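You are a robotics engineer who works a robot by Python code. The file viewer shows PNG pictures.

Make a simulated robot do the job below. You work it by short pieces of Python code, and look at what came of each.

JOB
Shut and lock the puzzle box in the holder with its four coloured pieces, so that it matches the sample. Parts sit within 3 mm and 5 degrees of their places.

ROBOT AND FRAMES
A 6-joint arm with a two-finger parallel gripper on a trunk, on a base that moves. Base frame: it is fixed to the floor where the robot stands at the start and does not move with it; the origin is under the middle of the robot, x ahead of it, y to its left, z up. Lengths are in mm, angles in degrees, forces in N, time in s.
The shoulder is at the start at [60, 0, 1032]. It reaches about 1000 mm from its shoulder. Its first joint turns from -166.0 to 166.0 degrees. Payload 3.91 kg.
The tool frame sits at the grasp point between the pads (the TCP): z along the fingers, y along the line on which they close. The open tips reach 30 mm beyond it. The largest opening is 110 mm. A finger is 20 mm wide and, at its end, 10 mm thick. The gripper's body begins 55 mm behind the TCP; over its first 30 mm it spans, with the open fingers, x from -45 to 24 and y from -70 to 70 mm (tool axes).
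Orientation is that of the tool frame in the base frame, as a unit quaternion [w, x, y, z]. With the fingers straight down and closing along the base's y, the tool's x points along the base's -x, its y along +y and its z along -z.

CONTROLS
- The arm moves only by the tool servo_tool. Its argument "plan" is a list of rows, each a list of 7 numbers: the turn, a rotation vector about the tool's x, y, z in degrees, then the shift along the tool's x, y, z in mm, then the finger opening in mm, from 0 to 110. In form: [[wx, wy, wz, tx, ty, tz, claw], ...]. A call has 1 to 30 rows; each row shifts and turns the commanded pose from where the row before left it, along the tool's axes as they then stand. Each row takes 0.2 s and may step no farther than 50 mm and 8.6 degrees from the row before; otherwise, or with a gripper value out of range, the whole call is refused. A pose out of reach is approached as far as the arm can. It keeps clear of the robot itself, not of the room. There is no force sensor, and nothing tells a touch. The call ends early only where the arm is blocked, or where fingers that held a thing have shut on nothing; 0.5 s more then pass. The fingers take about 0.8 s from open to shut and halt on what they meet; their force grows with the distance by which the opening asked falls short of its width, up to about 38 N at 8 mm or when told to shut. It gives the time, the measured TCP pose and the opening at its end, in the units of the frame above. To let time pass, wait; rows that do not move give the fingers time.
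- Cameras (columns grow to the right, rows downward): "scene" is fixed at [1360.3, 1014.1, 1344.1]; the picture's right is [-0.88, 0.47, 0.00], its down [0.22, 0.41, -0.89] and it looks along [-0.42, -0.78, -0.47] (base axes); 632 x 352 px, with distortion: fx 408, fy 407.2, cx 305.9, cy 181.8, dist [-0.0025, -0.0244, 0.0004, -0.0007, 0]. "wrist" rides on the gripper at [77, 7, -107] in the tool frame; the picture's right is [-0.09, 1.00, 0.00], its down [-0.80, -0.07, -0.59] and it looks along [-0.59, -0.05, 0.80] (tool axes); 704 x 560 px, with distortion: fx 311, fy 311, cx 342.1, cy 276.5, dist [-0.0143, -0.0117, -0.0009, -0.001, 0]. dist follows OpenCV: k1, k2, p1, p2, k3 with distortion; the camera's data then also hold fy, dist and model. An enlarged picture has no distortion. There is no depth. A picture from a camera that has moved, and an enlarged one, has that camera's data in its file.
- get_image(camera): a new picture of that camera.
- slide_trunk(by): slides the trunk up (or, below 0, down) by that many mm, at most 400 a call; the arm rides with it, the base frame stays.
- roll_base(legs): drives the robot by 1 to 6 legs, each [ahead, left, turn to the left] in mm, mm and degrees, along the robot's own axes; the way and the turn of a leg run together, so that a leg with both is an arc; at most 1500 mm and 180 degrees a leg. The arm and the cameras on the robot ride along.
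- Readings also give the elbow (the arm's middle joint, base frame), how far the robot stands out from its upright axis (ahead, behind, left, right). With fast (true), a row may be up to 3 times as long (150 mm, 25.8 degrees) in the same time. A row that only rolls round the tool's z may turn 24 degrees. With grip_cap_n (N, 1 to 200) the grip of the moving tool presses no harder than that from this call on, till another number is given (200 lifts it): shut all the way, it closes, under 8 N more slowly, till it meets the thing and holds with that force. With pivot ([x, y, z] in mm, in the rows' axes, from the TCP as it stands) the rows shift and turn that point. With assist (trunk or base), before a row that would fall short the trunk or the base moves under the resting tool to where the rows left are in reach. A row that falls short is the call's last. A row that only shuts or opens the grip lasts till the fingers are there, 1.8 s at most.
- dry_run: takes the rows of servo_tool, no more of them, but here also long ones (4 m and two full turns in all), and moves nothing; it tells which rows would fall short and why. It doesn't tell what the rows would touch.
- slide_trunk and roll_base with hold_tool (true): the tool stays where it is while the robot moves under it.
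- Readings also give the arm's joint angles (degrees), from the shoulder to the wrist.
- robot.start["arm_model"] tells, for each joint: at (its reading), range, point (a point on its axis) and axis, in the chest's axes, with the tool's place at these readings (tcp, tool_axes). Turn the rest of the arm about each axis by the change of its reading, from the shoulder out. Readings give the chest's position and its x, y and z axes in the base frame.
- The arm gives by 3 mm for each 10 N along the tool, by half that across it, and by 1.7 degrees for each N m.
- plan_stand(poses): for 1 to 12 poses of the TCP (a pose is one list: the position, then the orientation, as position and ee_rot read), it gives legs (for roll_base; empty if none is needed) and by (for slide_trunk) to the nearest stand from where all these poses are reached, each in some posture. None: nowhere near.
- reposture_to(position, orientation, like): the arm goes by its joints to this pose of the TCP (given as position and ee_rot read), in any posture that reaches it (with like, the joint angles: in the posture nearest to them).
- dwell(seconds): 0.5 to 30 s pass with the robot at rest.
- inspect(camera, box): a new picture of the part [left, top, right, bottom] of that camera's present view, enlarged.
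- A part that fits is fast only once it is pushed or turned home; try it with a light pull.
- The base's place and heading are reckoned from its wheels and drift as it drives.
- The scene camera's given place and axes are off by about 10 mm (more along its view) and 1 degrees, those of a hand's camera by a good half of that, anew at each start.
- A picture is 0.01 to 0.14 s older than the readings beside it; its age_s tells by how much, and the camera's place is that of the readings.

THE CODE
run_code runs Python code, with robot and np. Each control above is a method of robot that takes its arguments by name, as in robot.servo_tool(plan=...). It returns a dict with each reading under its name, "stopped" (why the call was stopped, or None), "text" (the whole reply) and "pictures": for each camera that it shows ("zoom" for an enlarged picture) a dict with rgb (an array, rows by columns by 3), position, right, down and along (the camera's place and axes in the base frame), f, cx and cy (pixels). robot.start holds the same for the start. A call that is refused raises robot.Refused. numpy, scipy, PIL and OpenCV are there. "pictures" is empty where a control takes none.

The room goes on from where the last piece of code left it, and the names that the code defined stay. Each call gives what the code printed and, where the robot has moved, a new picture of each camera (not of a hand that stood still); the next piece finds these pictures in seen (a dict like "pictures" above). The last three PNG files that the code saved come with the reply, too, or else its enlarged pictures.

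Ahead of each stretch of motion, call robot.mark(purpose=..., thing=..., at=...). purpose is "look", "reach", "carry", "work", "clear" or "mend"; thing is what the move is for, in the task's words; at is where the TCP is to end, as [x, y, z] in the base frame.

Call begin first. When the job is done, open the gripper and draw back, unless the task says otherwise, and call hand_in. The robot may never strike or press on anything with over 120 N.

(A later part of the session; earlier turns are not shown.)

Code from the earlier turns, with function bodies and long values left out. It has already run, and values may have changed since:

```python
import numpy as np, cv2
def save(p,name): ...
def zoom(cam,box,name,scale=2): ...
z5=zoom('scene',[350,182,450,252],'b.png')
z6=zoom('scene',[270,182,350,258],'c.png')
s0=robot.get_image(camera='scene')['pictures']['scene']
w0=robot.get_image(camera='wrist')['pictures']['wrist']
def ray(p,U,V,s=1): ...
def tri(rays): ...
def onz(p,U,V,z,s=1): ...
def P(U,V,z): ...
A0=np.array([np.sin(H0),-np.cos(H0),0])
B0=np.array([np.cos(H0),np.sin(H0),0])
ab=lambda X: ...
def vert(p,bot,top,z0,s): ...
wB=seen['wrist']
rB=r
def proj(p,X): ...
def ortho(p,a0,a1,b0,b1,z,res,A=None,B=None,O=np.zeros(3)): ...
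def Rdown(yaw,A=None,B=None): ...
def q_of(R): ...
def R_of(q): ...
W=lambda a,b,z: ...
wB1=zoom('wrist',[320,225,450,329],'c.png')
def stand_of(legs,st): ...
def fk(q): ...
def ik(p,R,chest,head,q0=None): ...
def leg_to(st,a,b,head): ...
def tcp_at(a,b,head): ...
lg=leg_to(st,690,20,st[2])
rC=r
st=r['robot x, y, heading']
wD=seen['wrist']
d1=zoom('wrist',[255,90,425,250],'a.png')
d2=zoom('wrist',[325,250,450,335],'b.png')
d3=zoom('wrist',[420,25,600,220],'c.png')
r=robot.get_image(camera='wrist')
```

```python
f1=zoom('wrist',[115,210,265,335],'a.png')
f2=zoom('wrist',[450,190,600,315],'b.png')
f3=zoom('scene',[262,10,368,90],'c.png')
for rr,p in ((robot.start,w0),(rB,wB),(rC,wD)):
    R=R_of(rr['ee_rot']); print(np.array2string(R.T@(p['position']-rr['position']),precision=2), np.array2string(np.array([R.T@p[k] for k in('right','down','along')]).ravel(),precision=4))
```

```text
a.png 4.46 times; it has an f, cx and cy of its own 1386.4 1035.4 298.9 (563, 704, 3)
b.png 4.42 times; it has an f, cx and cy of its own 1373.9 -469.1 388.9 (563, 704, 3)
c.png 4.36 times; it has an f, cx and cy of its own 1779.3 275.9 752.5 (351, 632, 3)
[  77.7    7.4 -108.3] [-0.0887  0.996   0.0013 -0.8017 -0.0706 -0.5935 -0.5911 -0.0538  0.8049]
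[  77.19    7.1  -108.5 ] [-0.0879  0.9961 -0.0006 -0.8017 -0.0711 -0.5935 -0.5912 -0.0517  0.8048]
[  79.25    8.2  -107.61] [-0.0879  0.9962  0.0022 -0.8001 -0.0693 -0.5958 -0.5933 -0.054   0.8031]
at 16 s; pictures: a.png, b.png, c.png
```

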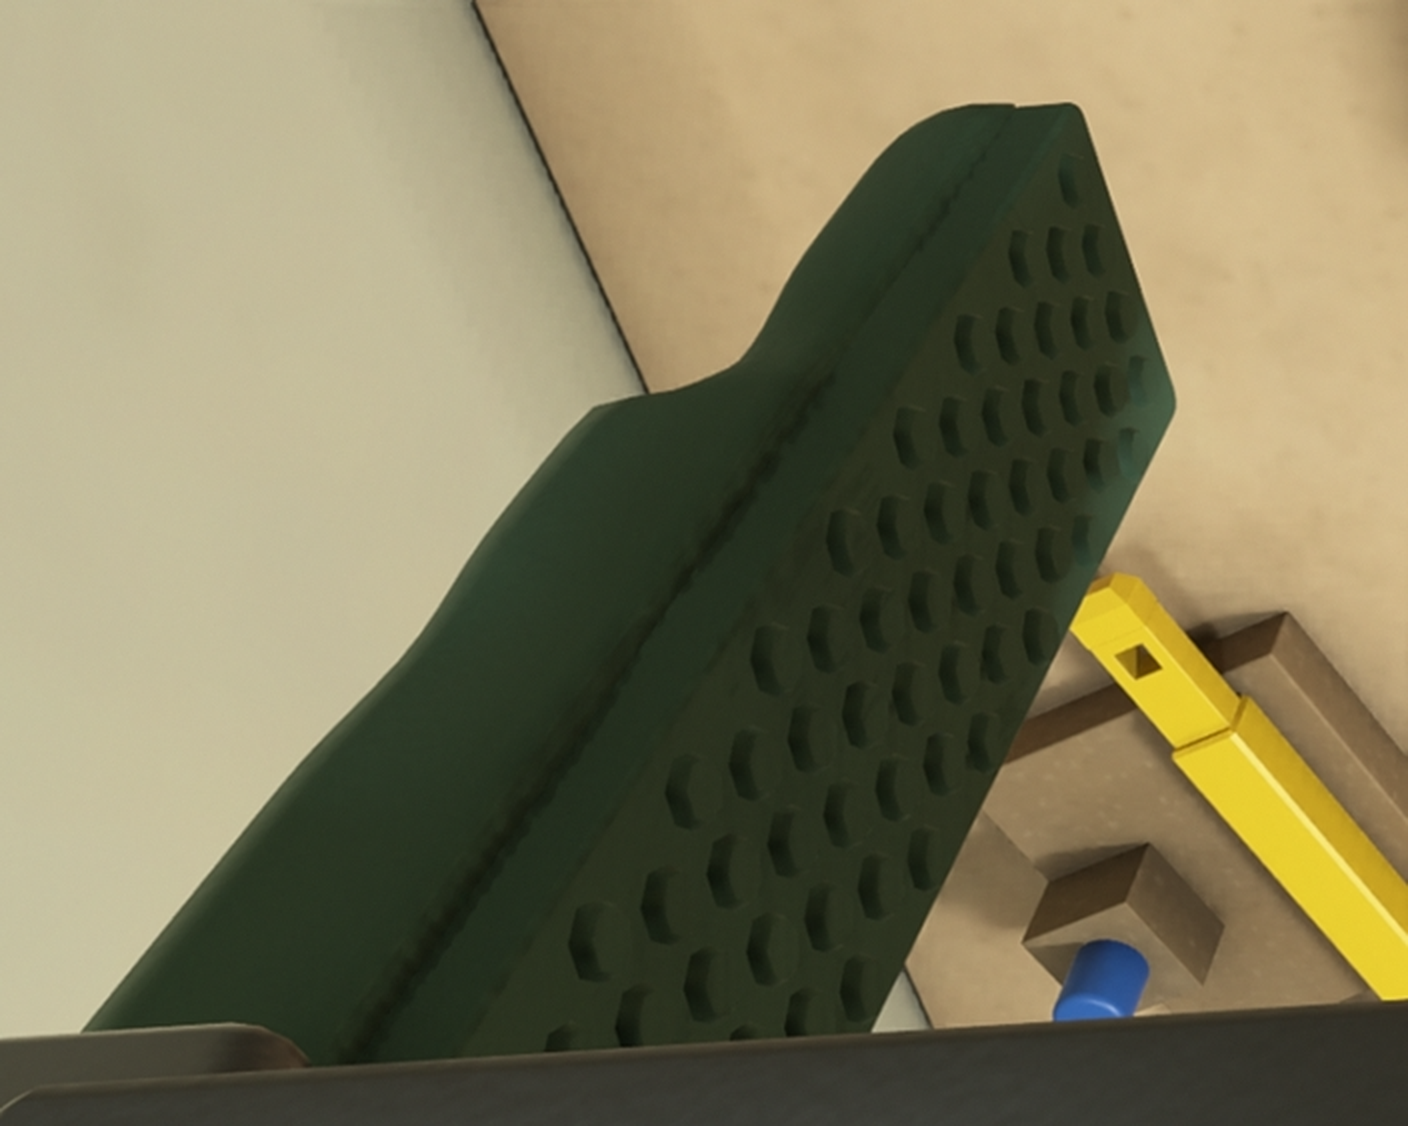

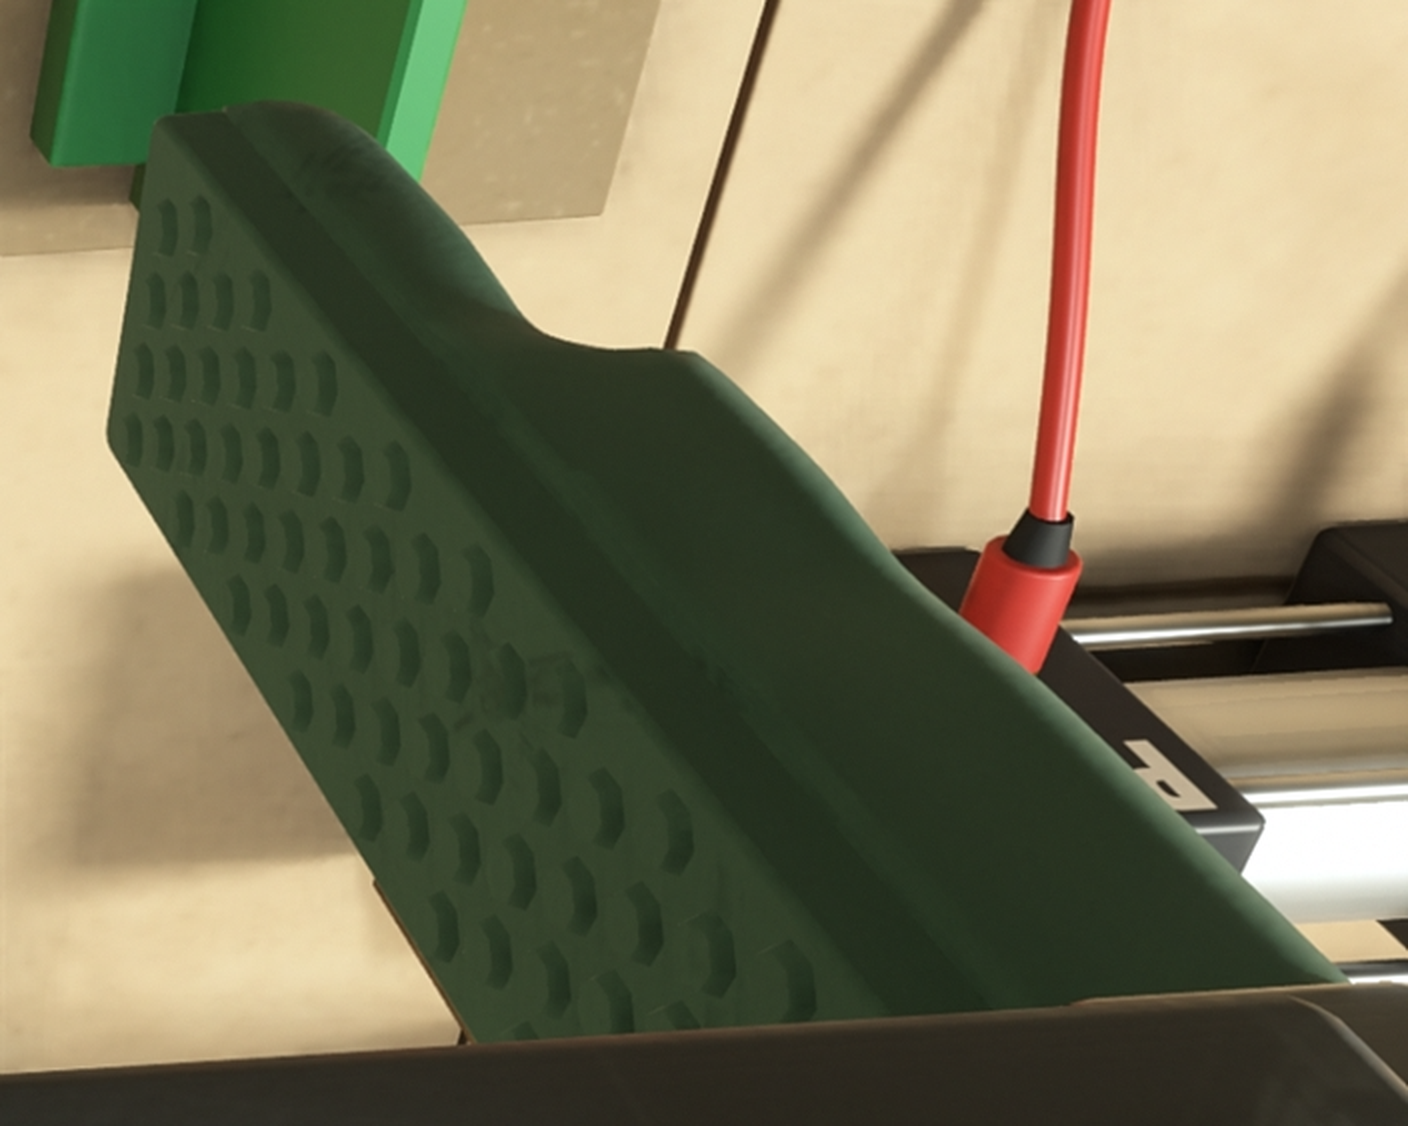

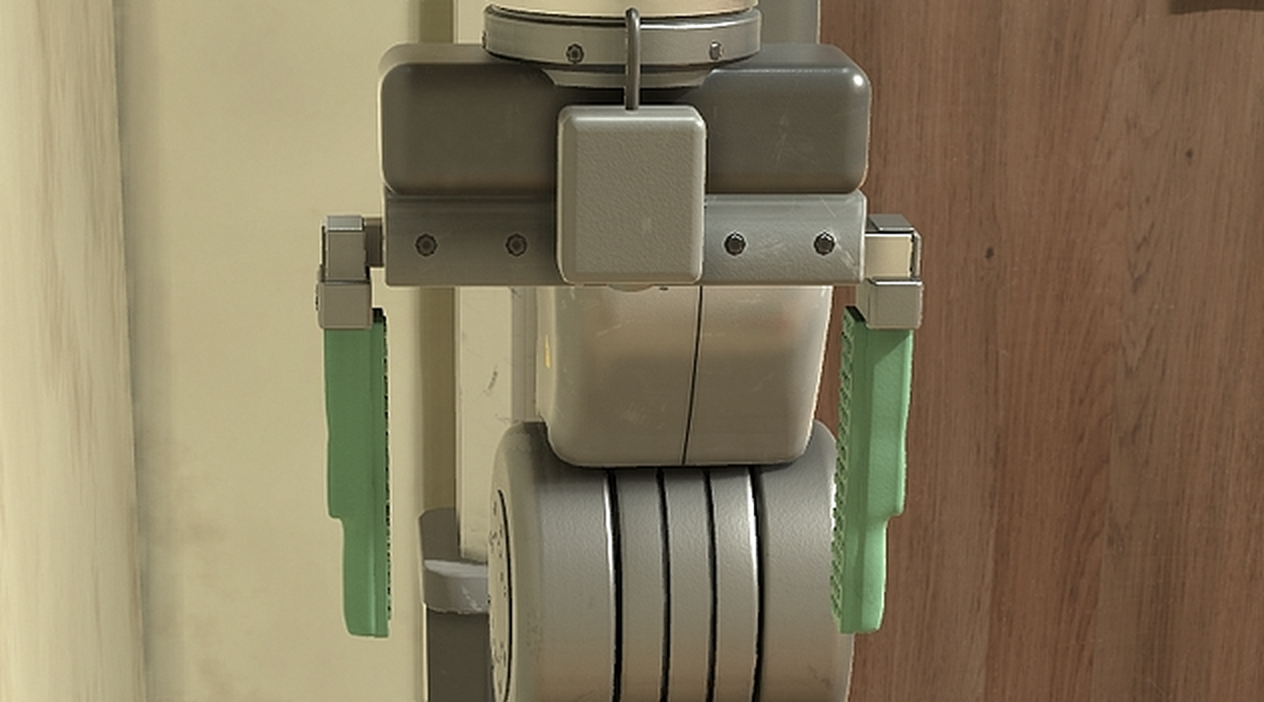

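```python
open('lib.py','w').write(r'''
import numpy as np, cv2
from PIL import Image
from scipy.spatial.transform import Rotation as Rot
from scipy.optimize import least_squares
from scipy import ndimage as ndi
from scipy.sparse import lil_matrix
def rv(v): return cv2.Rodrigues(np.radians(np.asarray(v,float)))[0]
def lg(R): return np.degrees(Rot.from_matrix(R).as_rotvec())
def orth(M): u,s,vt=np.linalg.svd(M); return u@vt
RC0=orth(np.array([[-0.0882,0.9961,0.001],[-0.8012,-0.0703,-0.5943],[-0.5919,-0.0532,0.8043]]).T); PC0=np.array([77.3,7.3,-107.4])
def camR(p): return orth(np.stack([p['right'],p['down'],p['along']],1))
class BA:
    def __init__(s): s.x={};s.pr={};s.obs=[];s.st={};s.fr={}
    def par(s,n,v,sig): s.x[n]=float(v); s.pr[n]=(float(v),sig)
    def pars(s,sig,**k):
        for n,v in k.items(): s.par(n,v,sig)
    def frame(s,n,p,R,sp,sr,parent=None):
        s.fr[n]=(np.array(p,float),np.array(R,float),parent)
        sp=np.broadcast_to(sp,3);sr=np.broadcast_to(sr,3)
        for i in range(3): s.par(f'{n}.t{i}',0,sp[i]); s.par(f'{n}.r{i}',0,sr[i])
    def pose(s,n,x=None,c=None):
        x=s.x if x is None else x
        if n is None: return np.zeros(3),np.eye(3)
        if c is not None and n in c: return c[n]
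        p,R,par=s.fr[n]
        p=p+R@np.array([x[f'{n}.t{i}'] for i in range(3)]); R=R@rv([x[f'{n}.r{i}'] for i in range(3)])
        if par: pp,PR=s.pose(par,x,c); p=pp+PR@p;R=PR@R
        if c is not None: c[n]=(p,R)
        return p,R
    def rel(s,n,m):
        p,R=s.pose(n);q,Q=s.pose(m); return Q.T@(p-q),Q.T@R
    def chain(s,n):
        o=[]
        while n: o+=[f'{n}.{k}{i}' for k in 'tr' for i in range(3)]; n=s.fr[n][2]
        return o
    def cam(s,c,x=None,ch=None):
        if c=='scene': return s.pose('scene',x,ch)
        p,R=s.pose(c,x,ch); q,Q=s.pose('he',x,ch); return p+R@q,R@Q
    def ev(s,e,x=None): return np.array(eval(e,{'np':np},s.x if x is None else x),float) if not isinstance(e,(list,tuple,np.ndarray)) else np.array(e,float)
    def proj(s,pic,fr,X,x=None,ch=None):
        p,R=s.pose(fr,x,ch); c,C=s.cam(pic['cam'],x,ch)
        Y=(np.atleast_2d(X)@R.T+p-c)@C
        return Y[:,:2]/Y[:,2:]*pic['f']+[pic['cx'],pic['cy']]
    def ray(s,pic,U,V,fr=None,sc=2):
        c,C=s.cam(pic['cam']); p,R=s.pose(fr)
        d=C@np.array([((U+.5)/sc-.5-pic['cx'])/pic['f'],((V+.5)/sc-.5-pic['cy'])/pic['f'],1]); d/=np.linalg.norm(d)
        return R.T@(c-p),R.T@d
    def hit(s,pic,U,V,fr,ax,val,sc=2):
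        o,d=s.ray(pic,U,V,fr,sc); return o+d*(val-o[ax])/d[ax]
    def pts(s,pic,fr,d,sig=1.,sc=2,tag='click'):
        for e,uv in d.items(): s.obs.append(dict(k='p',pic=pic,fr=fr,e=e,c=compile(e,'e','eval'),uv=(np.array(uv,float)+.5)/sc-.5,sig=sig,tag=tag))
    def line(s,pic,fr,e,uv,sig=.4,tag='edge'):
        s.obs.append(dict(k='l',pic=pic,fr=fr,e=e,c=compile(e,'e','eval'),uv=np.array(uv,float),sig=sig,tag=tag))
    def r1(s,o,x,ch):
        if o['k']=='f': return np.atleast_1d(o['fn'](s,x,ch))
        u=s.proj(o['pic'],o['fr'],s.ev(o['c'],x),x,ch)
        if o['k']=='p': return (u[0]-o['uv'])/o['sig']
        d=u[1]-u[0]; n=np.array([-d[1],d[0]])/np.hypot(*d); return (o['uv']-u[0])@n/o['sig']
    def solve(s,it=8,show=2.5):
        names=list(s.x); ix={n:i for i,n in enumerate(names)}; dep={n:[] for n in names}
        for j,o in enumerate(s.obs):
            if o['k']=='f': ds=o['deps']
            else:
                c=o['pic']['cam']; ds=s.chain(o['fr'])+s.chain(c)+([] if c=='scene' else s.chain('he'))+[n for n in o['c'].co_names if n in ix]
            for n in set(ds): dep[n].append(j)
        m=np.array([s.pr[n][0] for n in names]); sg=np.array([s.pr[n][1] for n in names])
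        for t in range(it):
            ch={}; r=[s.r1(o,s.x,ch) for o in s.obs]; off=np.r_[0,np.cumsum([len(a) for a in r])]; R=np.concatenate(r); J=np.zeros((len(R),len(names)))
            for n in names:
                x=dict(s.x); x[n]+=1e-3; ch={}
                for j in dep[n]: J[off[j]:off[j+1],ix[n]]=(s.r1(s.obs[j],x,ch)-r[j])/1e-3
            w=np.ones(len(R)) if t<2 else 1/np.sqrt(1+(R/2.5)**2)
            v=np.array([s.x[n] for n in names]); Jw=J*w[:,None]
            Hh=Jw.T@Jw+np.diag(1/sg**2); d=-np.linalg.solve(Hh,Jw.T@(R*w)+(v-m)/sg**2)
            for n in names: s.x[n]+=d[ix[n]]
        s.cov=np.linalg.inv(Hh); s.sd=dict(zip(names,np.sqrt(np.diag(s.cov))))
        print('rms',round(float(np.sqrt(np.mean(R**2))),2),'n',len(R))
        for o,a in zip(s.obs,r):
            o['res']=a
            if np.abs(a).max()>show: print('  out',o.get('pic',{}).get('name'),o.get('fr'),o.get('e'),np.round(a,1))
    def show(s,names): print(', '.join(f'{n}={s.x[n]:.2f}±{s.sd.get(n,0):.2f}' for n in names.split()))
    def showf(s,n,m=None):
        p,R=s.rel(n,m); print(n,'in',m,np.array2string(p,precision=2),'ypr',np.array2string(Rot.from_matrix(R).as_euler('ZYX',degrees=True),precision=2),'delta',np.array2string(np.array([s.x[k] for k in s.chain(n)[:6]]),precision=2),'sd',np.array2string(np.array([s.sd.get(k,0) for k in s.chain(n)[:6]]),precision=2))
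    def snap(s,pic,fr,e,t0=.1,t1=.9,w=3.,sig=.4,uv=None,minG=3,tag='edge'):
        u=s.proj(pic,fr,s.ev(e)) if uv is None else (np.array(uv,float)+.5)/2-.5
        out=find_edge(pic,u[0]+(u[1]-u[0])*t0,u[0]+(u[1]-u[0])*t1,w,minG)
        if out is None: print('  no edge',pic.get('name'),e); return None
        s.line(pic,fr,e,out,sig,tag); return out
    def draw(s,pic,items,name,sc=2,obs=True):
        im=np.array(Image.fromarray(np.asarray(pic['rgb']).astype(np.uint8)).resize((pic['rgb'].shape[1]*sc,pic['rgb'].shape[0]*sc),Image.LANCZOS))
        P=lambda u: tuple(np.clip(np.round(((u+.5)*sc-.5)*16),-1e6,1e6).astype(int).tolist())
        for fr,es,col in items:
            for e in es:
                u=s.proj(pic,fr,s.ev(e))
                for a,b in zip(u[:-1],u[1:]): cv2.line(im,P(a),P(b),col,1,cv2.LINE_AA,4)
        if obs:
            for o in s.obs:
                if o.get('pic') is pic:
                    for u in np.atleast_2d(o['uv']): cv2.circle(im,P(u),40,(255,0,255),1,cv2.LINE_AA,4)
        Image.fromarray(im).save(name)
def find_edge(pic,a,b,w=3.,minG=3):
    if 'sm' not in pic: pic['sm']=ndi.gaussian_filter(np.asarray(pic['rgb']).astype(float),(.6,.6,0))
    im=pic['sm']; L=np.hypot(*(b-a)); d=(b-a)/L; n=np.array([-d[1],d[0]])
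    ts=np.linspace(0,L,max(5,min(int(L),400))); ss=np.arange(-w-1,w+1.01,.25)
    c=a+ts[:,None]*d; ok=(c[:,0]>w+2)&(c[:,0]<im.shape[1]-w-3)&(c[:,1]>w+2)&(c[:,1]<im.shape[0]-w-3); ts=ts[ok]
    if len(ts)<4: return None
    G=a+ts[:,None,None]*d+ss[None,:,None]*n
    pr=np.stack([ndi.map_coordinates(im[...,k],[G[...,1],G[...,0]],order=1) for k in range(3)],-1)
    pr=ndi.uniform_filter1d(pr,3,axis=0)
    g=np.linalg.norm(pr[:,4:]-pr[:,:-4],axis=-1); g=ndi.gaussian_filter1d(g,1.5,axis=1); sm=ss[2:-2]
    i=g.argmax(1); k=np.arange(len(ts)); ok=(i>0)&(i<len(sm)-1)&(g[k,i]>minG)
    if ok.sum()<max(3,.4*len(ts)): return None
    i=i[ok];k=k[ok];t=ts[ok]; y0,y1,y2=g[k,i-1],g[k,i],g[k,i+1]; o=sm[i]+.25*.5*(y0-y2)/(y0-2*y1+y2-1e-9)
    co=np.array([0,np.median(o)])
    for sc in (1.5,.8,.4,.3,.3):
        ww=1/(1+((o-np.polyval(co,t))/sc)**2); co=np.polyfit(t,o,1,w=ww)
    good=np.abs(o-np.polyval(co,t))<.6
    if good.mean()<.5: return None
    tt=np.percentile(t[good],[10,90]); return a+tt[:,None]*d+np.polyval(co,tt)[:,None]*n
def boxedges(x0,x1,y0,y1,z0,z1):
    o=[]
    for y in (y0,y1):
        for z in (z0,z1): o.append(f'[({x0},{y},{z}),({x1},{y},{z})]')
    for x in (x0,x1):
        for z in (z0,z1): o.append(f'[({x},{y0},{z}),({x},{y1},{z})]')
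        for y in (y0,y1): o.append(f'[({x},{y},{z0}),({x},{y},{z1})]')
    return o
''')
exec(open('lib.py').read())
RAB=np.stack([A0,B0,[0,0,1]],1)
ba=BA()
ba.frame('ab',[0,0,0],RAB,1e-4,1e-5)
ba.frame('he',PC0,RC0,6,.7)
ba.frame('scene',s0['position'],camR(s0),30,2)
def station(n,r,pic,sp=.45,sr=.07):
    R1=camR(pic)@RC0.T; p1=pic['position']-R1@PC0
    R2=R_of(r['ee_rot']); p2=np.array(r['position'])
    R=R1@rv(.3*lg(R1.T@R2)); ba.frame(n,(p1+p2)/2,R,sp,sr); print(n,'cam-tcp',np.array2string(ab(p1-p2),precision=2),np.array2string(lg(R2.T@R1),precision=2))
station('D',rC,wD); station('B',rB,wB,[20,20,1],[.15,.15,2])
for n in 'z2 z4 z5 z6 z7 z8 f3'.split(): globals()[n].update(cam='scene',name=n)
for n in 'd1 d2 d3 f1 f2'.split(): globals()[n].update(cam='D',name=n)
wB1.update(cam='B',name='wB1')
ba.frame('tab',W(750,614,789),RAB,[1e-3,1e-3,20],[.03,.03,1e-4])
ba.frame('box',[0,0,72],np.eye(3),30,[.01,.01,3],'tab')
ba.pars(5,Wo=50,wi=40,L=171,Li=161,H=72,Hf=64,s0=29,s1=37,ws=44,wg=44,g0=7,g1=14,hl0=7,hl1=22,hlt=33,hlb=47,hr0=8,hr1=21,hrt=34,hrb=46)
ba.obs.append(dict(k='f',fn=lambda s,x,ch:(72+x['box.t2']-x['H'])/.05,deps=['box.t2','H'],tag='con'))
ba.pts(d1,'box',{'(Wo,0,0)':(334,279),'(wi,0,0)':(391,275),'(-wi,0,0)':(865,233),'(-Wo,0,0)':(922,229),'(Wo,L,0)':(472,1117),'(-Wo,L,0)':(939,1087),'(wi,Li,0)':(514,1075),'(-wi,Li,0)':(892,1049),'(ws,s0,0)':(394,444),'(ws,s1,0)':(403,496),'(-ws,s0,0)':(893,404),'(-ws,s1,0)':(894,456),'(Wo,0,-H)':(387,202),'(-Wo,0,-H)':(893,157),'(wi,0,-Hf)':(433,203),'(-wi,0,-Hf)':(846,169),'(wi,Li,-Hf)':(535,933),'(-wi,Li,-Hf)':(869,912)})
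ba.pts(z6,'box',{'(Wo,L,0)':(385,396),'(-Wo,L,0)':(817,388),'(Wo,0,0)':(388,42),'(wi,0,0)':(424,41),'(-wi,0,0)':(722,37),'(-Wo,0,0)':(757,36),'(ws,s0,0)':(410,93),'(ws,s1,0)':(410,110),'(-ws,s0,0)':(745,88),'(-ws,s1,0)':(747,103),'(wi,Li,0)':(428,369),'(-wi,Li,0)':(772,364),'(Wo,L,-H)':(391,651)})
ba.pts(wB1,'box',{'(Wo,0,0)':(279,812),'(wi,0,0)':(331,787),'(-wi,0,0)':(803,577),'(-Wo,0,0)':(861,549),'(Wo,0,-H)':(276,534),'(-Wo,0,-H)':(795,286),'(wi,0,-Hf)':(324,536),'(-wi,0,-Hf)':(748,332),'(ws,s0,0)':(398,912),'(ws,s1,0)':(424,947),'(wi,s1,0)':(443,938),'(-ws,s0,0)':(901,692),'(-wi,s0,0)':(878,700),'(-ws,s1,0)':(926,730),'(-wi,s1,0)':(903,740),
'(wg,0,-g1)':(307,739),'(wg,0,-g0)':(309,767),'(wi,0,-g1)':(328,730),'(wi,0,-g0)':(329,758),'(-wg,0,-g1)':(811,507),'(-wg,0,-g0)':(818,536),'(-wi,0,-g1)':(788,516),'(-wi,0,-g0)':(796,546),
'(-Wo,hl0,-hlb)':(840,402),'(-Wo,hl1,-hlb)':(879,470),'(-Wo,hl1,-hlt)':(891,516),'(wi,hr0,-hrb)':(354,637),'(wi,hr0,-hrt)':(356,674),'(wi,hr1,-hrb)':(396,695),'(wi,hr1,-hrt)':(398,730)})
ba.frame('lid0',[523-750,0,22],np.eye(3),30,[.05,.05,3],'tab'); ba.pars(5,lw=42,ll=62)
ba.pts(d3,'lid0',{'(lw,-ll,0)':(526,165),'(-lw,-ll,0)':(936,127),'(-lw,ll,0)':(777,727),'(lw,ll,0)':(438,752)})
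ba.pts(z5,'lid0',{'(lw,-ll,0)':(345,83),'(-lw,-ll,0)':(654,78),'(-lw,ll,0)':(777,323),'(lw,ll,0)':(434,331)},sig=1.5)
ba.frame('tray',[523-750,50,4],np.eye(3),[30,30,2],[.01,.01,3],'tab'); ba.pars(20,tw=60,tl=120)
ba.pts(d3,'tray',{'(tw,-tl,0)':(416,109),'(-tw,-tl,0)':(983,56),'(-tw,tl,0)':(700,1086),'(tw,tl,0)':(298,1113)})
ba.pts(z5,'tray',{'(tw,-tl,0)':(265,121),'(-tw,-tl,0)':(694,113),'(-tw,tl,0)':(971,653)})
ba.par('gD',55,.15); ba.par('fw',10,.3); ba.par('ft',30,.3)
ba.pts(f1,'D',{'(fw,-gD,ft)':(1080,103),'(-fw,-gD,ft)':(1178,405)},sig=2)
ba.pts(f2,'D',{'(fw,gD,ft)':(156,118),'(-fw,gD,ft)':(106,440)},sig=2)
ba.snap(f1,'D','[(-fw,-gD,ft),(-fw,-gD,-20)]',uv=[(1178,405),(872,1031)],sig=1,tag='fing')
ba.snap(f2,'D','[(-fw,gD,ft),(-fw,gD,-20)]',uv=[(106,440),(470,1043)],t1=.7,sig=1,tag='fing')
ba.snap(f1,'D','[(-fw,-gD,ft),(fw,-gD,ft)]',uv=[(1178,405),(1080,103)],sig=1,tag='fing')
ba.snap(f2,'D','[(-fw,gD,ft),(fw,gD,ft)]',uv=[(106,440),(156,118)],sig=1,tag='fing')
ba.pts(f3,'D',{'(-fw,-gD,ft)':(388,637),'(-fw,gD,ft)':(840,634)})
ba.solve()
BOXP='Wo wi L Li H Hf s0 s1 ws wg g0 g1 hl0 hl1 hlt hlb hr0 hr1 hrt hrb'
ba.show(BOXP+' lw ll tw tl gD fw ft')
for n in ('he',): ba.showf(n)
for n in ('scene','D','B','tab','box','lid0','tray'): ba.showf(n,'ab')
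```

```text
D cam-tcp [-0.81 -1.74  0.37] [ 0.07 -0.1  -0.02]
B cam-tcp [0.01 0.02 1.03] [-0.1   0.05 -0.01]
rms 0.44 n 173
  out d1 box (-wi,Li,-Hf) [ 2.6 -1.3]
Wo=49.20±0.24, wi=39.68±0.19, L=163.73±0.72, Li=154.12±0.66, H=73.31±0.55, Hf=66.33±0.55, s0=27.18±0.22, s1=35.93±0.24, ws=43.42±0.22, wg=43.51±0.26, g0=7.36±0.31, g1=14.59±0.33, hl0=9.28±0.99, hl1=24.44±0.99, hlt=37.75±1.41, hlb=50.63±1.41, hr0=9.54±0.49, hr1=23.65±0.51, hrt=39.04±0.69, hrb=48.72±0.72, lw=41.84±0.28, ll=59.43±0.32, tw=59.01±0.35, tl=118.18±0.55, gD=55.06±0.15, fw=9.58±0.09, ft=29.99±0.30
he in None [  70.74    4.06 -105.32] ypr [ 95.09  -0.15 -36.18] delta [-2.64  4.25  5.73  0.28 -0.09 -0.03] sd [0.36 0.37 0.48 0.13 0.13 0.06]
scene in ab [ 826.88 1492.69 1347.83] ypr [ 175.98   -0.45 -118.77] delta [-49.33  -9.47   9.99  -1.04   1.85   0.49] sd [2.39 2.12 4.31 0.13 0.14 0.12]
D in ab [ 749.45  624.88 1146.53] ypr [-90.79  -0.11 179.92] delta [ 0.01  0.03 -0.14 -0.01 -0.01 -0.01] sd [0.45 0.45 0.43 0.06 0.07 0.07]
B in ab [ 676.41  394.82 1146.62] ypr [-117.23   -0.08 -179.98] delta [-5.27 -1.22  0.69  0.09  0.04  0.69] sd [1.59 1.36 0.8  0.12 0.13 0.16]
tab in ab [750.   614.   783.36] ypr [-0.  0. -0.] delta [ 0.    0.   -5.64 -0.    0.   -0.  ] sd [0.   0.   1.92 0.03 0.03 0.  ]
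box in ab [767.51 622.63 856.67] ypr [-1.48  0.   -0.  ] delta [17.51  8.63  1.31 -0.   -0.   -1.48] sd [0.65 0.77 0.55 0.01 0.01 0.14]
lid0 in ab [542.23 625.35 805.77] ypr [-1.5  0.  -0. ] delta [19.23 11.35  0.4  -0.    0.   -1.5 ] sd [1.2  0.96 0.74 0.05 0.05 0.2 ]
tray in ab [544.87 672.73 787.88] ypr [-1.5  0.  -0. ] delta [21.87  8.73  0.52  0.    0.   -1.5 ] sd [1.24 1.04 0.69 0.01 0.01 0.16]
at 16 s; pictures: none, as the robot has not moved
```

```python
open('mv.py','w').write(r'''
def Rd(yaw): 
    x=np.array([np.cos(np.radians(yaw)),np.sin(np.radians(yaw)),0]);z=np.array([0,0,-1.]); return np.stack([x,np.cross(z,x),z],1)
def inF(fr,p,R):
    q,Q=ba.pose(fr); R=Rd(R) if np.isscalar(R) else R; return q+Q@np.array(p,float),Q@R
def make(wps,claw,v=40,w=8.2,rnd=25,ramp=2.5,nmin=2):
    # wps: list of (p,R); corners are rounded; v,w per row
    Ps=[cmd['p']]+[a for a,b in wps]; Rs=[cmd['R']]+[b for a,b in wps]
    def at(u):
        i=min(int(u),len(wps)-1); t=u-i; return Ps[i]+(Ps[i+1]-Ps[i])*t, Rs[i]@rv(t*lg(Rs[i].T@Rs[i+1]))
    Ls=[max(np.linalg.norm(Ps[i+1]-Ps[i]),1e-6) for i in range(len(wps))]
    rn=np.broadcast_to(rnd,max(len(wps)-1,1)); vs=np.broadcast_to(v,len(wps))
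    def sm(u):
        for k in range(1,len(wps)):
            a=min(.49,rn[k-1]/Ls[k-1]);b=min(.49,rn[k-1]/Ls[k])
            if k-a<u<k+b:
                t=(u-k+a)/(a+b); (p0,R0),(p1,R1)=at(k-a*(1-t)),at(k+b*t); return p0+(p1-p0)*t,R0@rv(t*lg(R0.T@R1))
        return at(u)
    us=np.linspace(0,len(wps),100*len(wps)+1); S=[sm(u) for u in us]
    c=np.r_[0,np.cumsum([max(np.linalg.norm(b[0]-a[0])/vs[min(int(u),len(wps)-1)],np.linalg.norm(lg(a[1].T@b[1]))/w,1e-9) for a,b,u in zip(S[:-1],S[1:],us)])]
    n=nmin
    while True:
        k=np.arange(n); sp=np.minimum(1,np.minimum(k+1,n-k)/ramp)
        if sp.sum()>=c[-1]: break
        n+=1
    uu=np.interp(np.cumsum(sp)/sp.sum()*c[-1],c,us); uu[-1]=len(wps)
    cl=[cmd['g']]+list(np.broadcast_to(claw,len(wps)))
    rows=[];path=[];p,R=cmd['p'],cmd['R']
    for u in uu:
        q,Q=sm(u); g=cl[min(int(u-1e-9),len(wps)-1)+1]
        rows.append([float(x) for x in np.r_[lg(R.T@Q),R.T@(q-p),g]]); p,R=q,Q; path.append((q,Q))
    return rows,path
LOG=[]
def run(rows,path,**kw):
    global last
    for i in range(0,len(rows),30):
        r=robot.servo_tool(plan=rows[i:i+30],**kw); last=r
        j=min(i+30,len(rows))-1; cmd['p'],cmd['R']=path[j]; cmd['g']=rows[j][6]
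        if r['stopped']:
            print('STOPPED',r['text']); cmd['p']=np.array(r['position']);cmd['R']=R_of(r['ee_rot']); break
    pic=r['pictures'].get('wrist') or robot.get_image(camera='wrist')['pictures']['wrist']; r['wp']=pic
    R1=camR(pic)@RC0.T; p1=pic['position']-R1@PC0; p2=np.array(r['position']); R2=R_of(r['ee_rot'])
    LOG.append((cmd['p'].copy(),cmd['R'].copy(),p1,R1,p2,R2))
    Q=ba.pose('box')[1]; f=lambda a:np.array2string(a,precision=2)
    print(len(rows),'rows t',r['clock'],'gap',r['finger_gap'],'cmd(box)',f(Q.T@(cmd['p']-ba.pose('box')[0])),'| read-cmd',f(Q.T@(p2-cmd['p'])),f(Q.T@lg(R2@cmd['R'].T)),'| cam-cmd',f(Q.T@(p1-cmd['p'])),f(Q.T@lg(R1@cmd['R'].T)),'chest',r['chest position'],'q',r['joint angles'])
    return r
def move(wps,claw,purpose=None,thing=None,cap=None,**kw):
    rows,path=make(wps,claw,**kw)
    if len(rows)<=30:
        t=robot.dry_run(plan=rows)['text']
        if 'every row' not in t: raise RuntimeError(t)
    if purpose: robot.mark(purpose=purpose,thing=thing,at=[float(round(x,1)) for x in path[-1][0]])
    return run(rows,path,**({} if cap is None else dict(grip_cap_n=cap)))
def grip(g,cap=None):
    return run([[0,0,0,0,0,0,float(g)]],[(cmd['p'],cmd['R'])],**({} if cap is None else dict(grip_cap_n=cap)))
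PICS={}
def zm(name,cam,box,file=None):
    r=robot.inspect(camera='scene' if cam=='scene' else 'wrist',box=[int(round(b)) for b in box]); z=r['pictures']['zoom']; z.update(cam=cam,name=name); PICS[name]=z; globals()[name]=z
    if file: im=Image.fromarray(np.asarray(z['rgb']).astype(np.uint8)); im.resize((im.width*2,im.height*2),Image.LANCZOS).save(file)
    return z
def zat(name,cam,fr,X,k,file=None):
    b=dict(cam=cam,f=408.,cx=305.9,cy=181.8) if cam=='scene' else dict(cam=cam,f=311.,cx=342.1,cy=276.5)
    Wd,Hd=(632,352) if cam=='scene' else (704,560)
    u=ba.proj(b,fr,np.array(X,float))[0]; hw,hh=Wd/k/2,Hd/k/2
    u=np.clip(u,[hw,hh],[Wd-hw,Hd-hh]); return zm(name,cam,[u[0]-hw,u[1]-hh,u[0]+hw,u[1]+hh],file)
''')
exec(open('mv.py').read())
p,R=ba.pose('D'); cmd=dict(p=p,R=R,g=110)
for uv in [(634,452),(767,441),(752,503),(622,514)]: print('knob',ba.hit(d3,*uv,'lid0',2,15))
r=move([inF('lid0',[0,0,30+50],180)],44,'reach','red lid')
station('E',r,r['wp'])
zat('e1','E','lid0',[0,0,0],2.4,'a.png'); zat('e2','scene','lid0',[0,0,45],5,'b.png'); zat('e3','E','lid0',[20,105,30],2.0,'c.png')
```

```text
knob [13.9 -6.1 15. ]
knob [-14.9  -6.   15. ]
knob [-14.8   6.1  15. ]
knob [13.8  6.1 15. ]
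13 rows t 19.2 gap 44.6 cmd(box) [-225.27   -3.09   29.1 ] | read-cmd [-0.46  0.03 -0.57] [-0.19 -0.17 -0.16] | cam-cmd [-0.78 -1.84  0.14] [-0.12 -0.3  -0.16] chest [714.4, -122.8, 1031.2] q [-33.5, 36.1, 0.0, 106.8, -0.1, 37.3, 124.5]
E cam-tcp [-0.37 -1.86  0.71] [-0.07 -0.13  0.01]
at 19 s; pictures: scene, wrist, a.png, b.png, c.png
```

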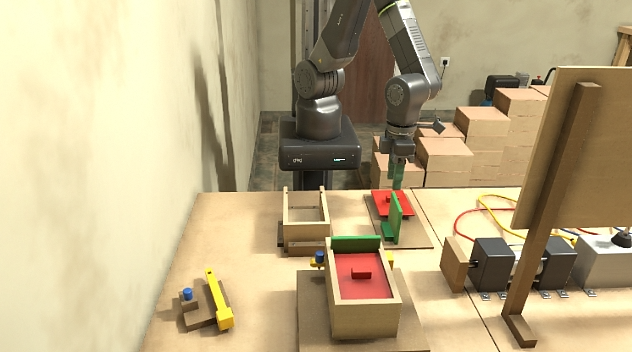

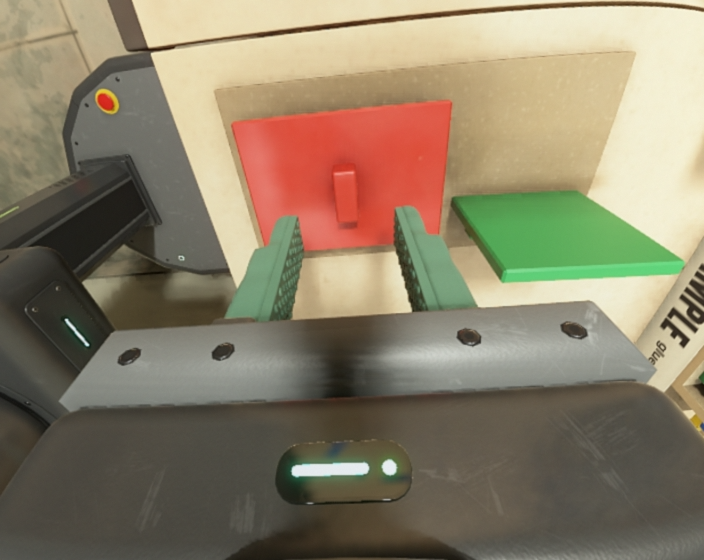

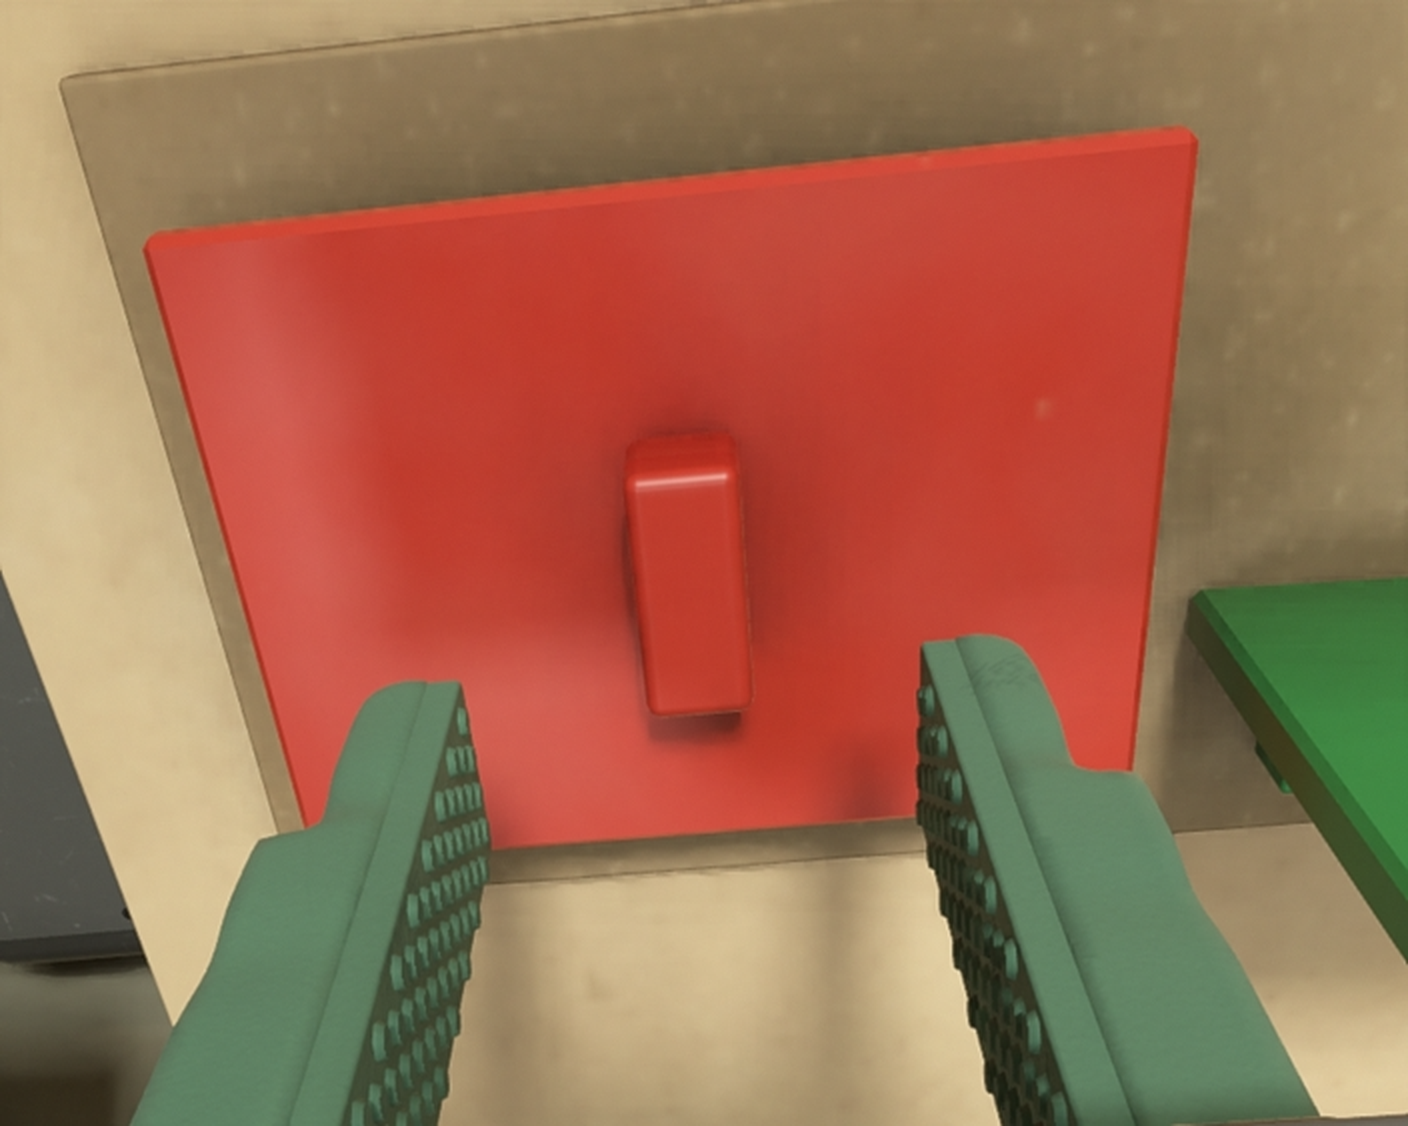

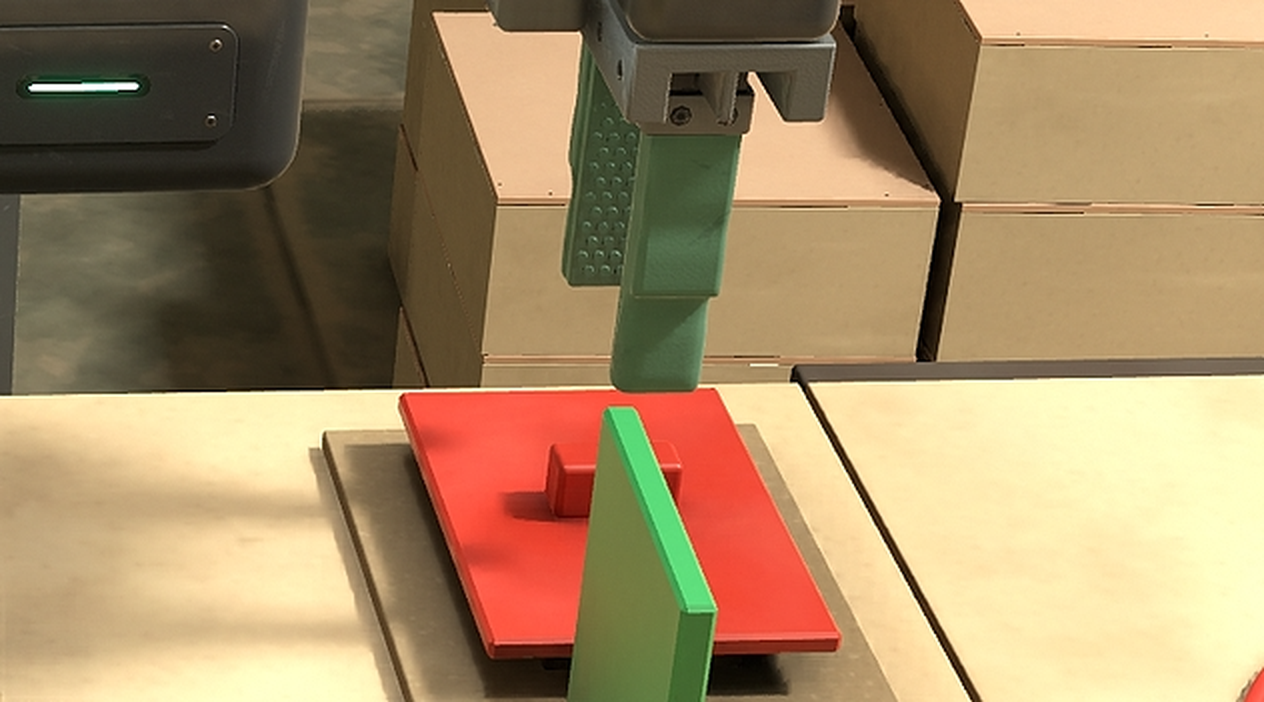

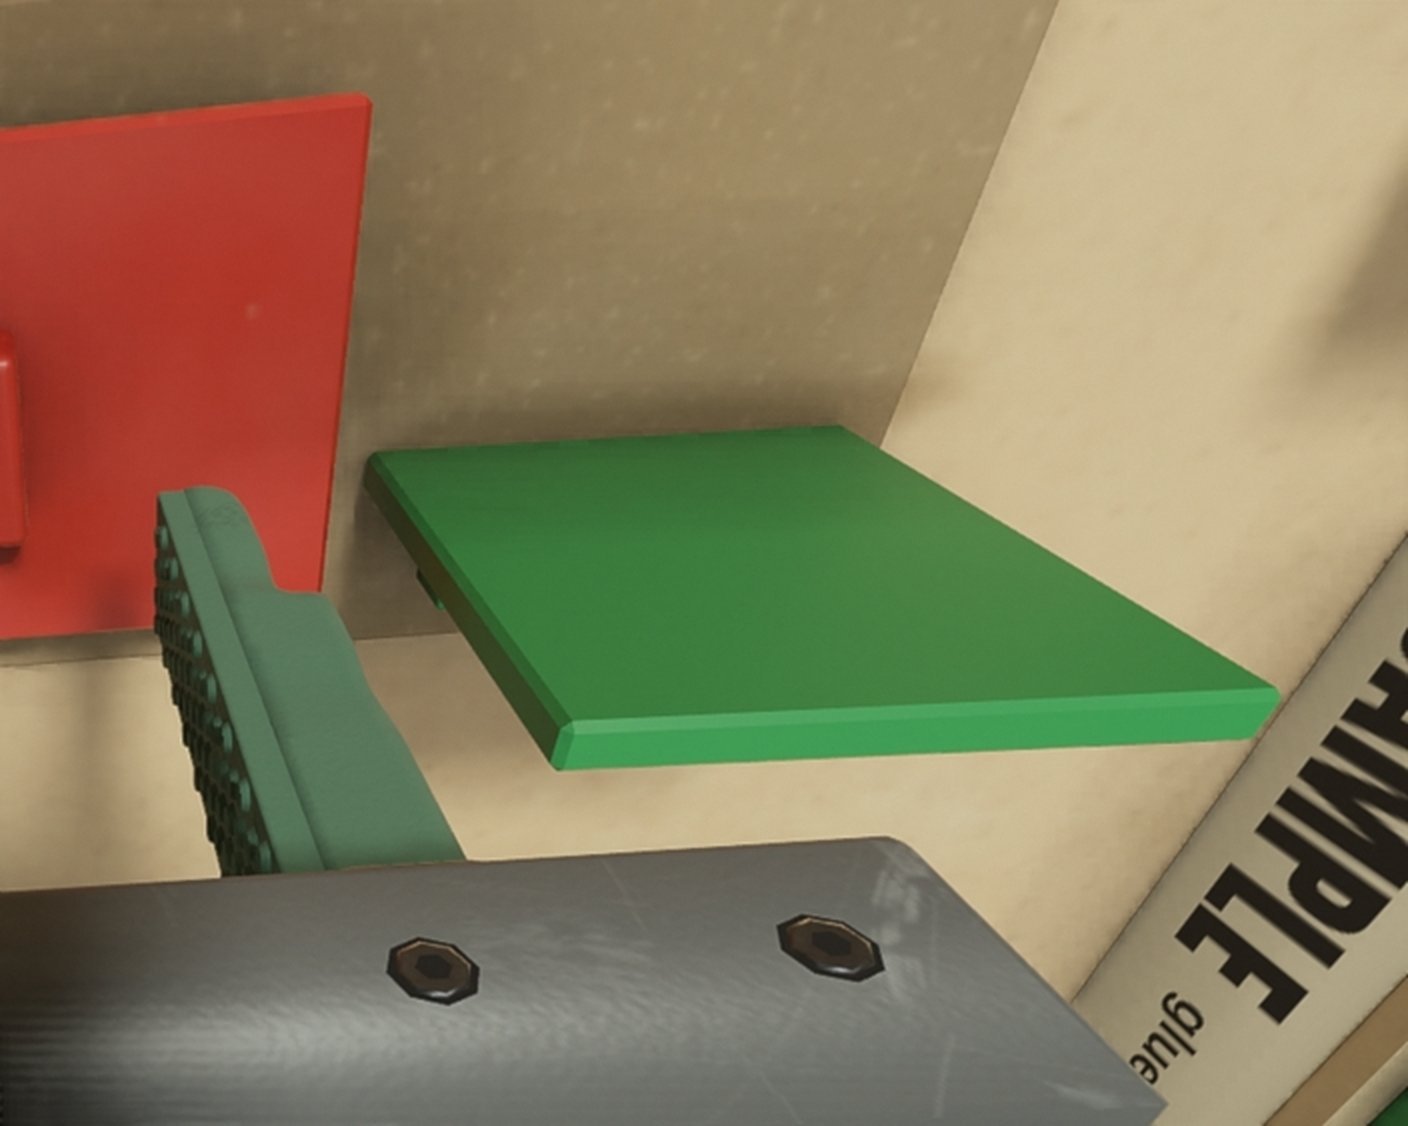

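```python
zat('e4','E','tray',[-50,110,0],4)
ba.par('po',.6,1); ba.par('gE',22.15,.15); ba.par('gD',54.95,.1)
for o in ba.obs:
    if 'gD' in o.get('e',''):
        o['e']=o['e'].replace('gD','(gD+po)'); o['c']=compile(o['e'],'e','eval')
ba.pts(e1,'E',{'(fw,-gE-po,ft)':(461,682),'(fw,gE+po,ft)':(921,642)},sig=1)
ba.pars(.5,ch=1.); ba.pars(1,LT=6.)
S=ba.snap
S(e1,'lid0','[(-lw,-ll-ch,-ch),(lw,-ll-ch,-ch)]',uv=[(145,252),(305,826)])
S(e1,'lid0','[(-lw,ll+ch,-ch),(lw,ll+ch,-ch)]',uv=[(1198,142),(1135,770)])
S(e1,'lid0','[(lw+ch,-ll,-ch),(lw+ch,ll,-ch)]',uv=[(495,850),(915,816)])
S(e1,'lid0','[(-lw-ch,-ll,ch-LT),(-lw-ch,ll,ch-LT)]',uv=[(157,233),(1183,126)])
ba.pts(e1,'lid0',{'(-lw,-ll,0)':(154,253),'(-lw,ll,0)':(1192,146)},sig=1)
S(e1,'tray','[(-tw,-tl,0),(tw,-tl,0)]',uv=[(62,88),(275,830)],sig=.8)
S(e1,'tray','[(tw,-tl,0),(tw,tl,0)]',uv=[(490,884),(922,851)],sig=.8)
S(e3,'tray','[(-tw,tl,0),(tw,tl,0)]',uv=[(1058,0),(880,445)],sig=.8)
ba.pts(e1,'tray',{'(-tw,-tl,0)':(61,85)})
# lid silhouettes in the earlier views
S(d3,'lid0','[(-lw-ch,-ll,-ch),(-lw-ch,ll,-ch)]',uv=[(938,127),(779,727)])
S(d3,'lid0','[(-lw,ll+ch,-ch),(lw,ll+ch,-ch)]',uv=[(776,730),(438,757)],w=2)
S(z5,'lid0','[(-lw,ll,-LT),(lw,ll,-LT)]',uv=[(660,342),(776,340)],w=2)
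# gate: frame at top centre of plate; x across the plate (foot at +x), y along it
ba.frame('gate0',[20,52,86],np.eye(3),20,[.05,.05,3],'tray'); ba.pars(3,gw=43,gt=3.7,gh=86,fo=22,fh=12,fy=30)
ba.obs.append(dict(k='f',fn=lambda s,x,ch:(86+x['gate0.t2']-x['gh'])/.05,deps=['gate0.t2','gh'],tag='con'))
ba.pts(e3,'gate0',{'(-gt+ch,-gw+ch,0)':(576,733),'(gt-ch,-gw+ch,0)':(566,769),'(-gt+ch,gw-ch,0)':(1277,701),'(gt-ch,gw-ch,0)':(1252,737),'(-gt,-gw+ch,-ch)':(574,721),'(-gt,gw-ch,-ch)':(1272,687),'(-gt,-gw+ch,ch-gh)':(379,452),'(-gt,gw-ch,ch-gh)':(839,425)})
ba.pts(z5,'gate0',{'(gt-ch,-gw+ch,0)':(548,97),'(-gt+ch,-gw+ch,0)':(573,96),'(gt-ch,gw-ch,0)':(627,294),'(-gt+ch,gw-ch,0)':(654,293),'(-gt+ch,gw-ch,-gh)':(606,631),'(gt-ch,gw-ch,-gh)':(580,631)})
ba.pts(d3,'gate0',{'(gt-ch,-gw+ch,0)':(612,892),'(-gt+ch,-gw+ch,0)':(635,890)})
ba.pts(d3,'gate0',{'(fo,-fy,fh-gh)':(398,846),'(fo,fy,fh-gh)':(363,1058),'(fo,-fy,-gh)':(385,832),'(gt,-fy,fh-gh)':(474,843)},sig=1.5)
ba.pts(z5,'gate0',{'(fo,fy,fh-gh)':(481,548),'(fo,-fy,fh-gh)':(437,401),'(gt,fy,fh-gh)':(568,547),'(fo,fy,-gh)':(477,597)},sig=1.5)
# fingers in the scene camera
S(e2,'E','[(-fw,-gE-po,ft),(fw,-gE-po,ft)]',uv=[(572,286),(618,286)],sig=1)
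ba.pts(e2,'E',{'(-fw,-gE-po,ft)':(568,286)},sig=1.5)
ba.solve()
ba.show(BOXP+' lw ll LT ch tw tl gD gE po fw ft gw gt gh fo fh fy')
ba.showf('he')
for n in ('scene','D','E','tab','box','lid0','tray','gate0'): ba.showf(n,'ab')
ba.showf('E','lid0')
for uv in [(628,487),(738,478),(753,708),(648,715)]: print('knob',ba.hit(e1,*uv,'lid0',2,15))
print(ba.hit(z5,502,155,'lid0',1,6.5),ba.hit(z5,499,207,'lid0',1,6.5))
```

```text
rms 0.55 n 256
Wo=49.63±0.14, wi=40.03±0.12, L=165.25±0.48, Li=155.53±0.42, H=73.92±0.42, Hf=66.92±0.46, s0=27.44±0.20, s1=36.26±0.20, ws=43.81±0.14, wg=43.89±0.20, g0=7.42±0.31, g1=14.71±0.32, hl0=9.39±1.00, hl1=24.68±1.00, hlt=38.10±1.41, hlb=51.09±1.40, hr0=9.64±0.49, hr1=23.87±0.51, hrt=39.39±0.67, hrb=49.16±0.69, lw=42.05±0.13, ll=59.72±0.16, LT=5.69±0.36, ch=1.39±0.10, tw=59.35±0.18, tl=119.36±0.29, gD=54.92±0.09, gE=22.23±0.12, po=0.76±0.18, fw=9.68±0.07, ft=30.00±0.30, gw=43.39±0.20, gt=4.08±0.12, gh=89.94±0.30, fo=23.81±0.35, fh=13.67±0.49, fy=29.44±0.35
he in None [  71.55    3.94 -106.83] ypr [ 95.05  -0.1  -36.18] delta [-2.84  4.51  4.04  0.28 -0.03 -0.03] sd [0.27 0.29 0.54 0.08 0.09 0.05]
scene in ab [ 826.73 1500.13 1348.62] ypr [ 176.04   -0.47 -118.7 ] delta [-48.9   -6.71   3.04  -0.96   1.82   0.44] sd [1.95 1.79 2.03 0.1  0.11 0.09]
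D in ab [ 749.49  624.71 1146.6 ] ypr [-90.79  -0.13 179.92] delta [ 0.18 -0.02 -0.22 -0.01  0.01 -0.02] sd [0.39 0.41 0.4  0.06 0.06 0.06]
E in ab [541.55 624.63 885.49] ypr [ 178.35    0.27 -179.86] delta [ 0.05  0.17  0.07 -0.01 -0.01 -0.01] sd [0.41 0.39 0.42 0.06 0.06 0.06]
tab in ab [750.   614.   780.66] ypr [-0.  0. -0.] delta [ 0.    0.   -8.34 -0.    0.   -0.  ] sd [0.   0.   0.8  0.03 0.03 0.  ]
box in ab [767.46 622.21 854.58] ypr [-1.44  0.   -0.  ] delta [17.46  8.21  1.92 -0.    0.   -1.44] sd [0.45 0.47 0.42 0.01 0.01 0.11]
lid0 in ab [540.47 624.35 803.62] ypr [-1.43  0.01 -0.01] delta [17.47 10.35  0.94 -0.    0.   -1.43] sd [0.44 0.41 0.6  0.05 0.05 0.11]
tray in ab [542.87 672.36 785.7 ] ypr [-1.43  0.   -0.  ] delta [19.86  8.36  1.02  0.    0.   -1.43] sd [0.47 0.46 0.57 0.01 0.01 0.12]
gate0 in ab [566.86 738.73 875.64] ypr [-3.13  0.    0.01] delta [ 2.32 14.94  3.94  0.01 -0.   -1.7 ] sd [0.27 0.26 0.3  0.05 0.05 0.16]
E in lid0 [ 1.05  0.3  81.87] ypr [ 179.78    0.28 -179.87] delta [ 0.05  0.17  0.07 -0.01 -0.01 -0.01] sd [0.41 0.39 0.42 0.06 0.06 0.06]
knob [-14.4  -6.3  15. ]
knob [-14.3   6.7  15. ]
knob [15.5  6.7 15. ]
knob [15.3 -6.9 15. ]
[15.7  6.5 16.4] [14.8  6.5  0.9]
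at 19 s; pictures: 060_zoom.png
```

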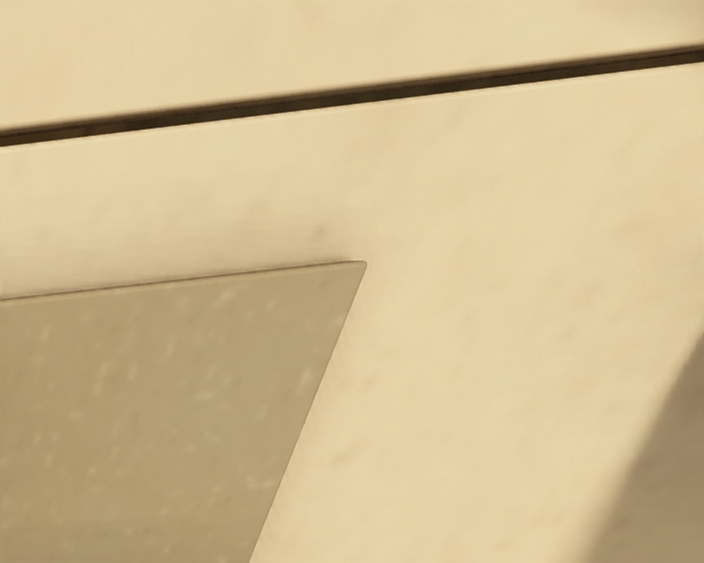

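```python
ba.pts(e4,'tray',{'(-tw,tl,0)':(367,265)},sc=1)
def corr(stn,pose,c=None):
    c=cmd if c is None else c
    p,R=ba.pose(stn); return pose[0]+c['p']-p, c['R']@R.T@pose[1]
CM={'E':dict(cmd)}
r=move([corr('E',inF('lid0',[0,0,32.3],180))],44,'reach','red lid',v=20)
r=grip(0)
station('F',r,r['wp']); CM['F']=dict(cmd)
zat('g1','F','lid0',[0,0,0],2.0,'a.png'); zat('g2','scene','lid0',[0,0,15],6,'b.png')
```

```text
5 rows t 20.6 gap 44.6 cmd(box) [-226.29   -2.8   -18.4 ] | read-cmd [ 0.35 -0.7   0.5 ] [ 0.09 -0.23  0.1 ] | cam-cmd [-0.76 -1.88 -0.91] [ 0.08 -0.21  0.06] chest [714.4, -122.6, 1031.2] q [-33.5, 42.9, 0.0, 107.9, 0.0, 28.9, 123.9]
1 rows t 21.6 gap 12.8 cmd(box) [-226.29   -2.8   -18.4 ] | read-cmd [ 0.12 -0.48  0.7 ] [-0.02 -0.25  0.1 ] | cam-cmd [-1.04 -1.68 -0.81] [ 0.02 -0.28  0.04] chest [714.4, -122.7, 1031.2] q [-33.5, 42.9, 0.0, 107.7, 0.0, 29.1, 124.0]
F cam-tcp [-1.19 -1.17 -1.52] [-0.04 -0.03  0.06]
at 22 s; pictures: scene, wrist, a.png, b.png
```

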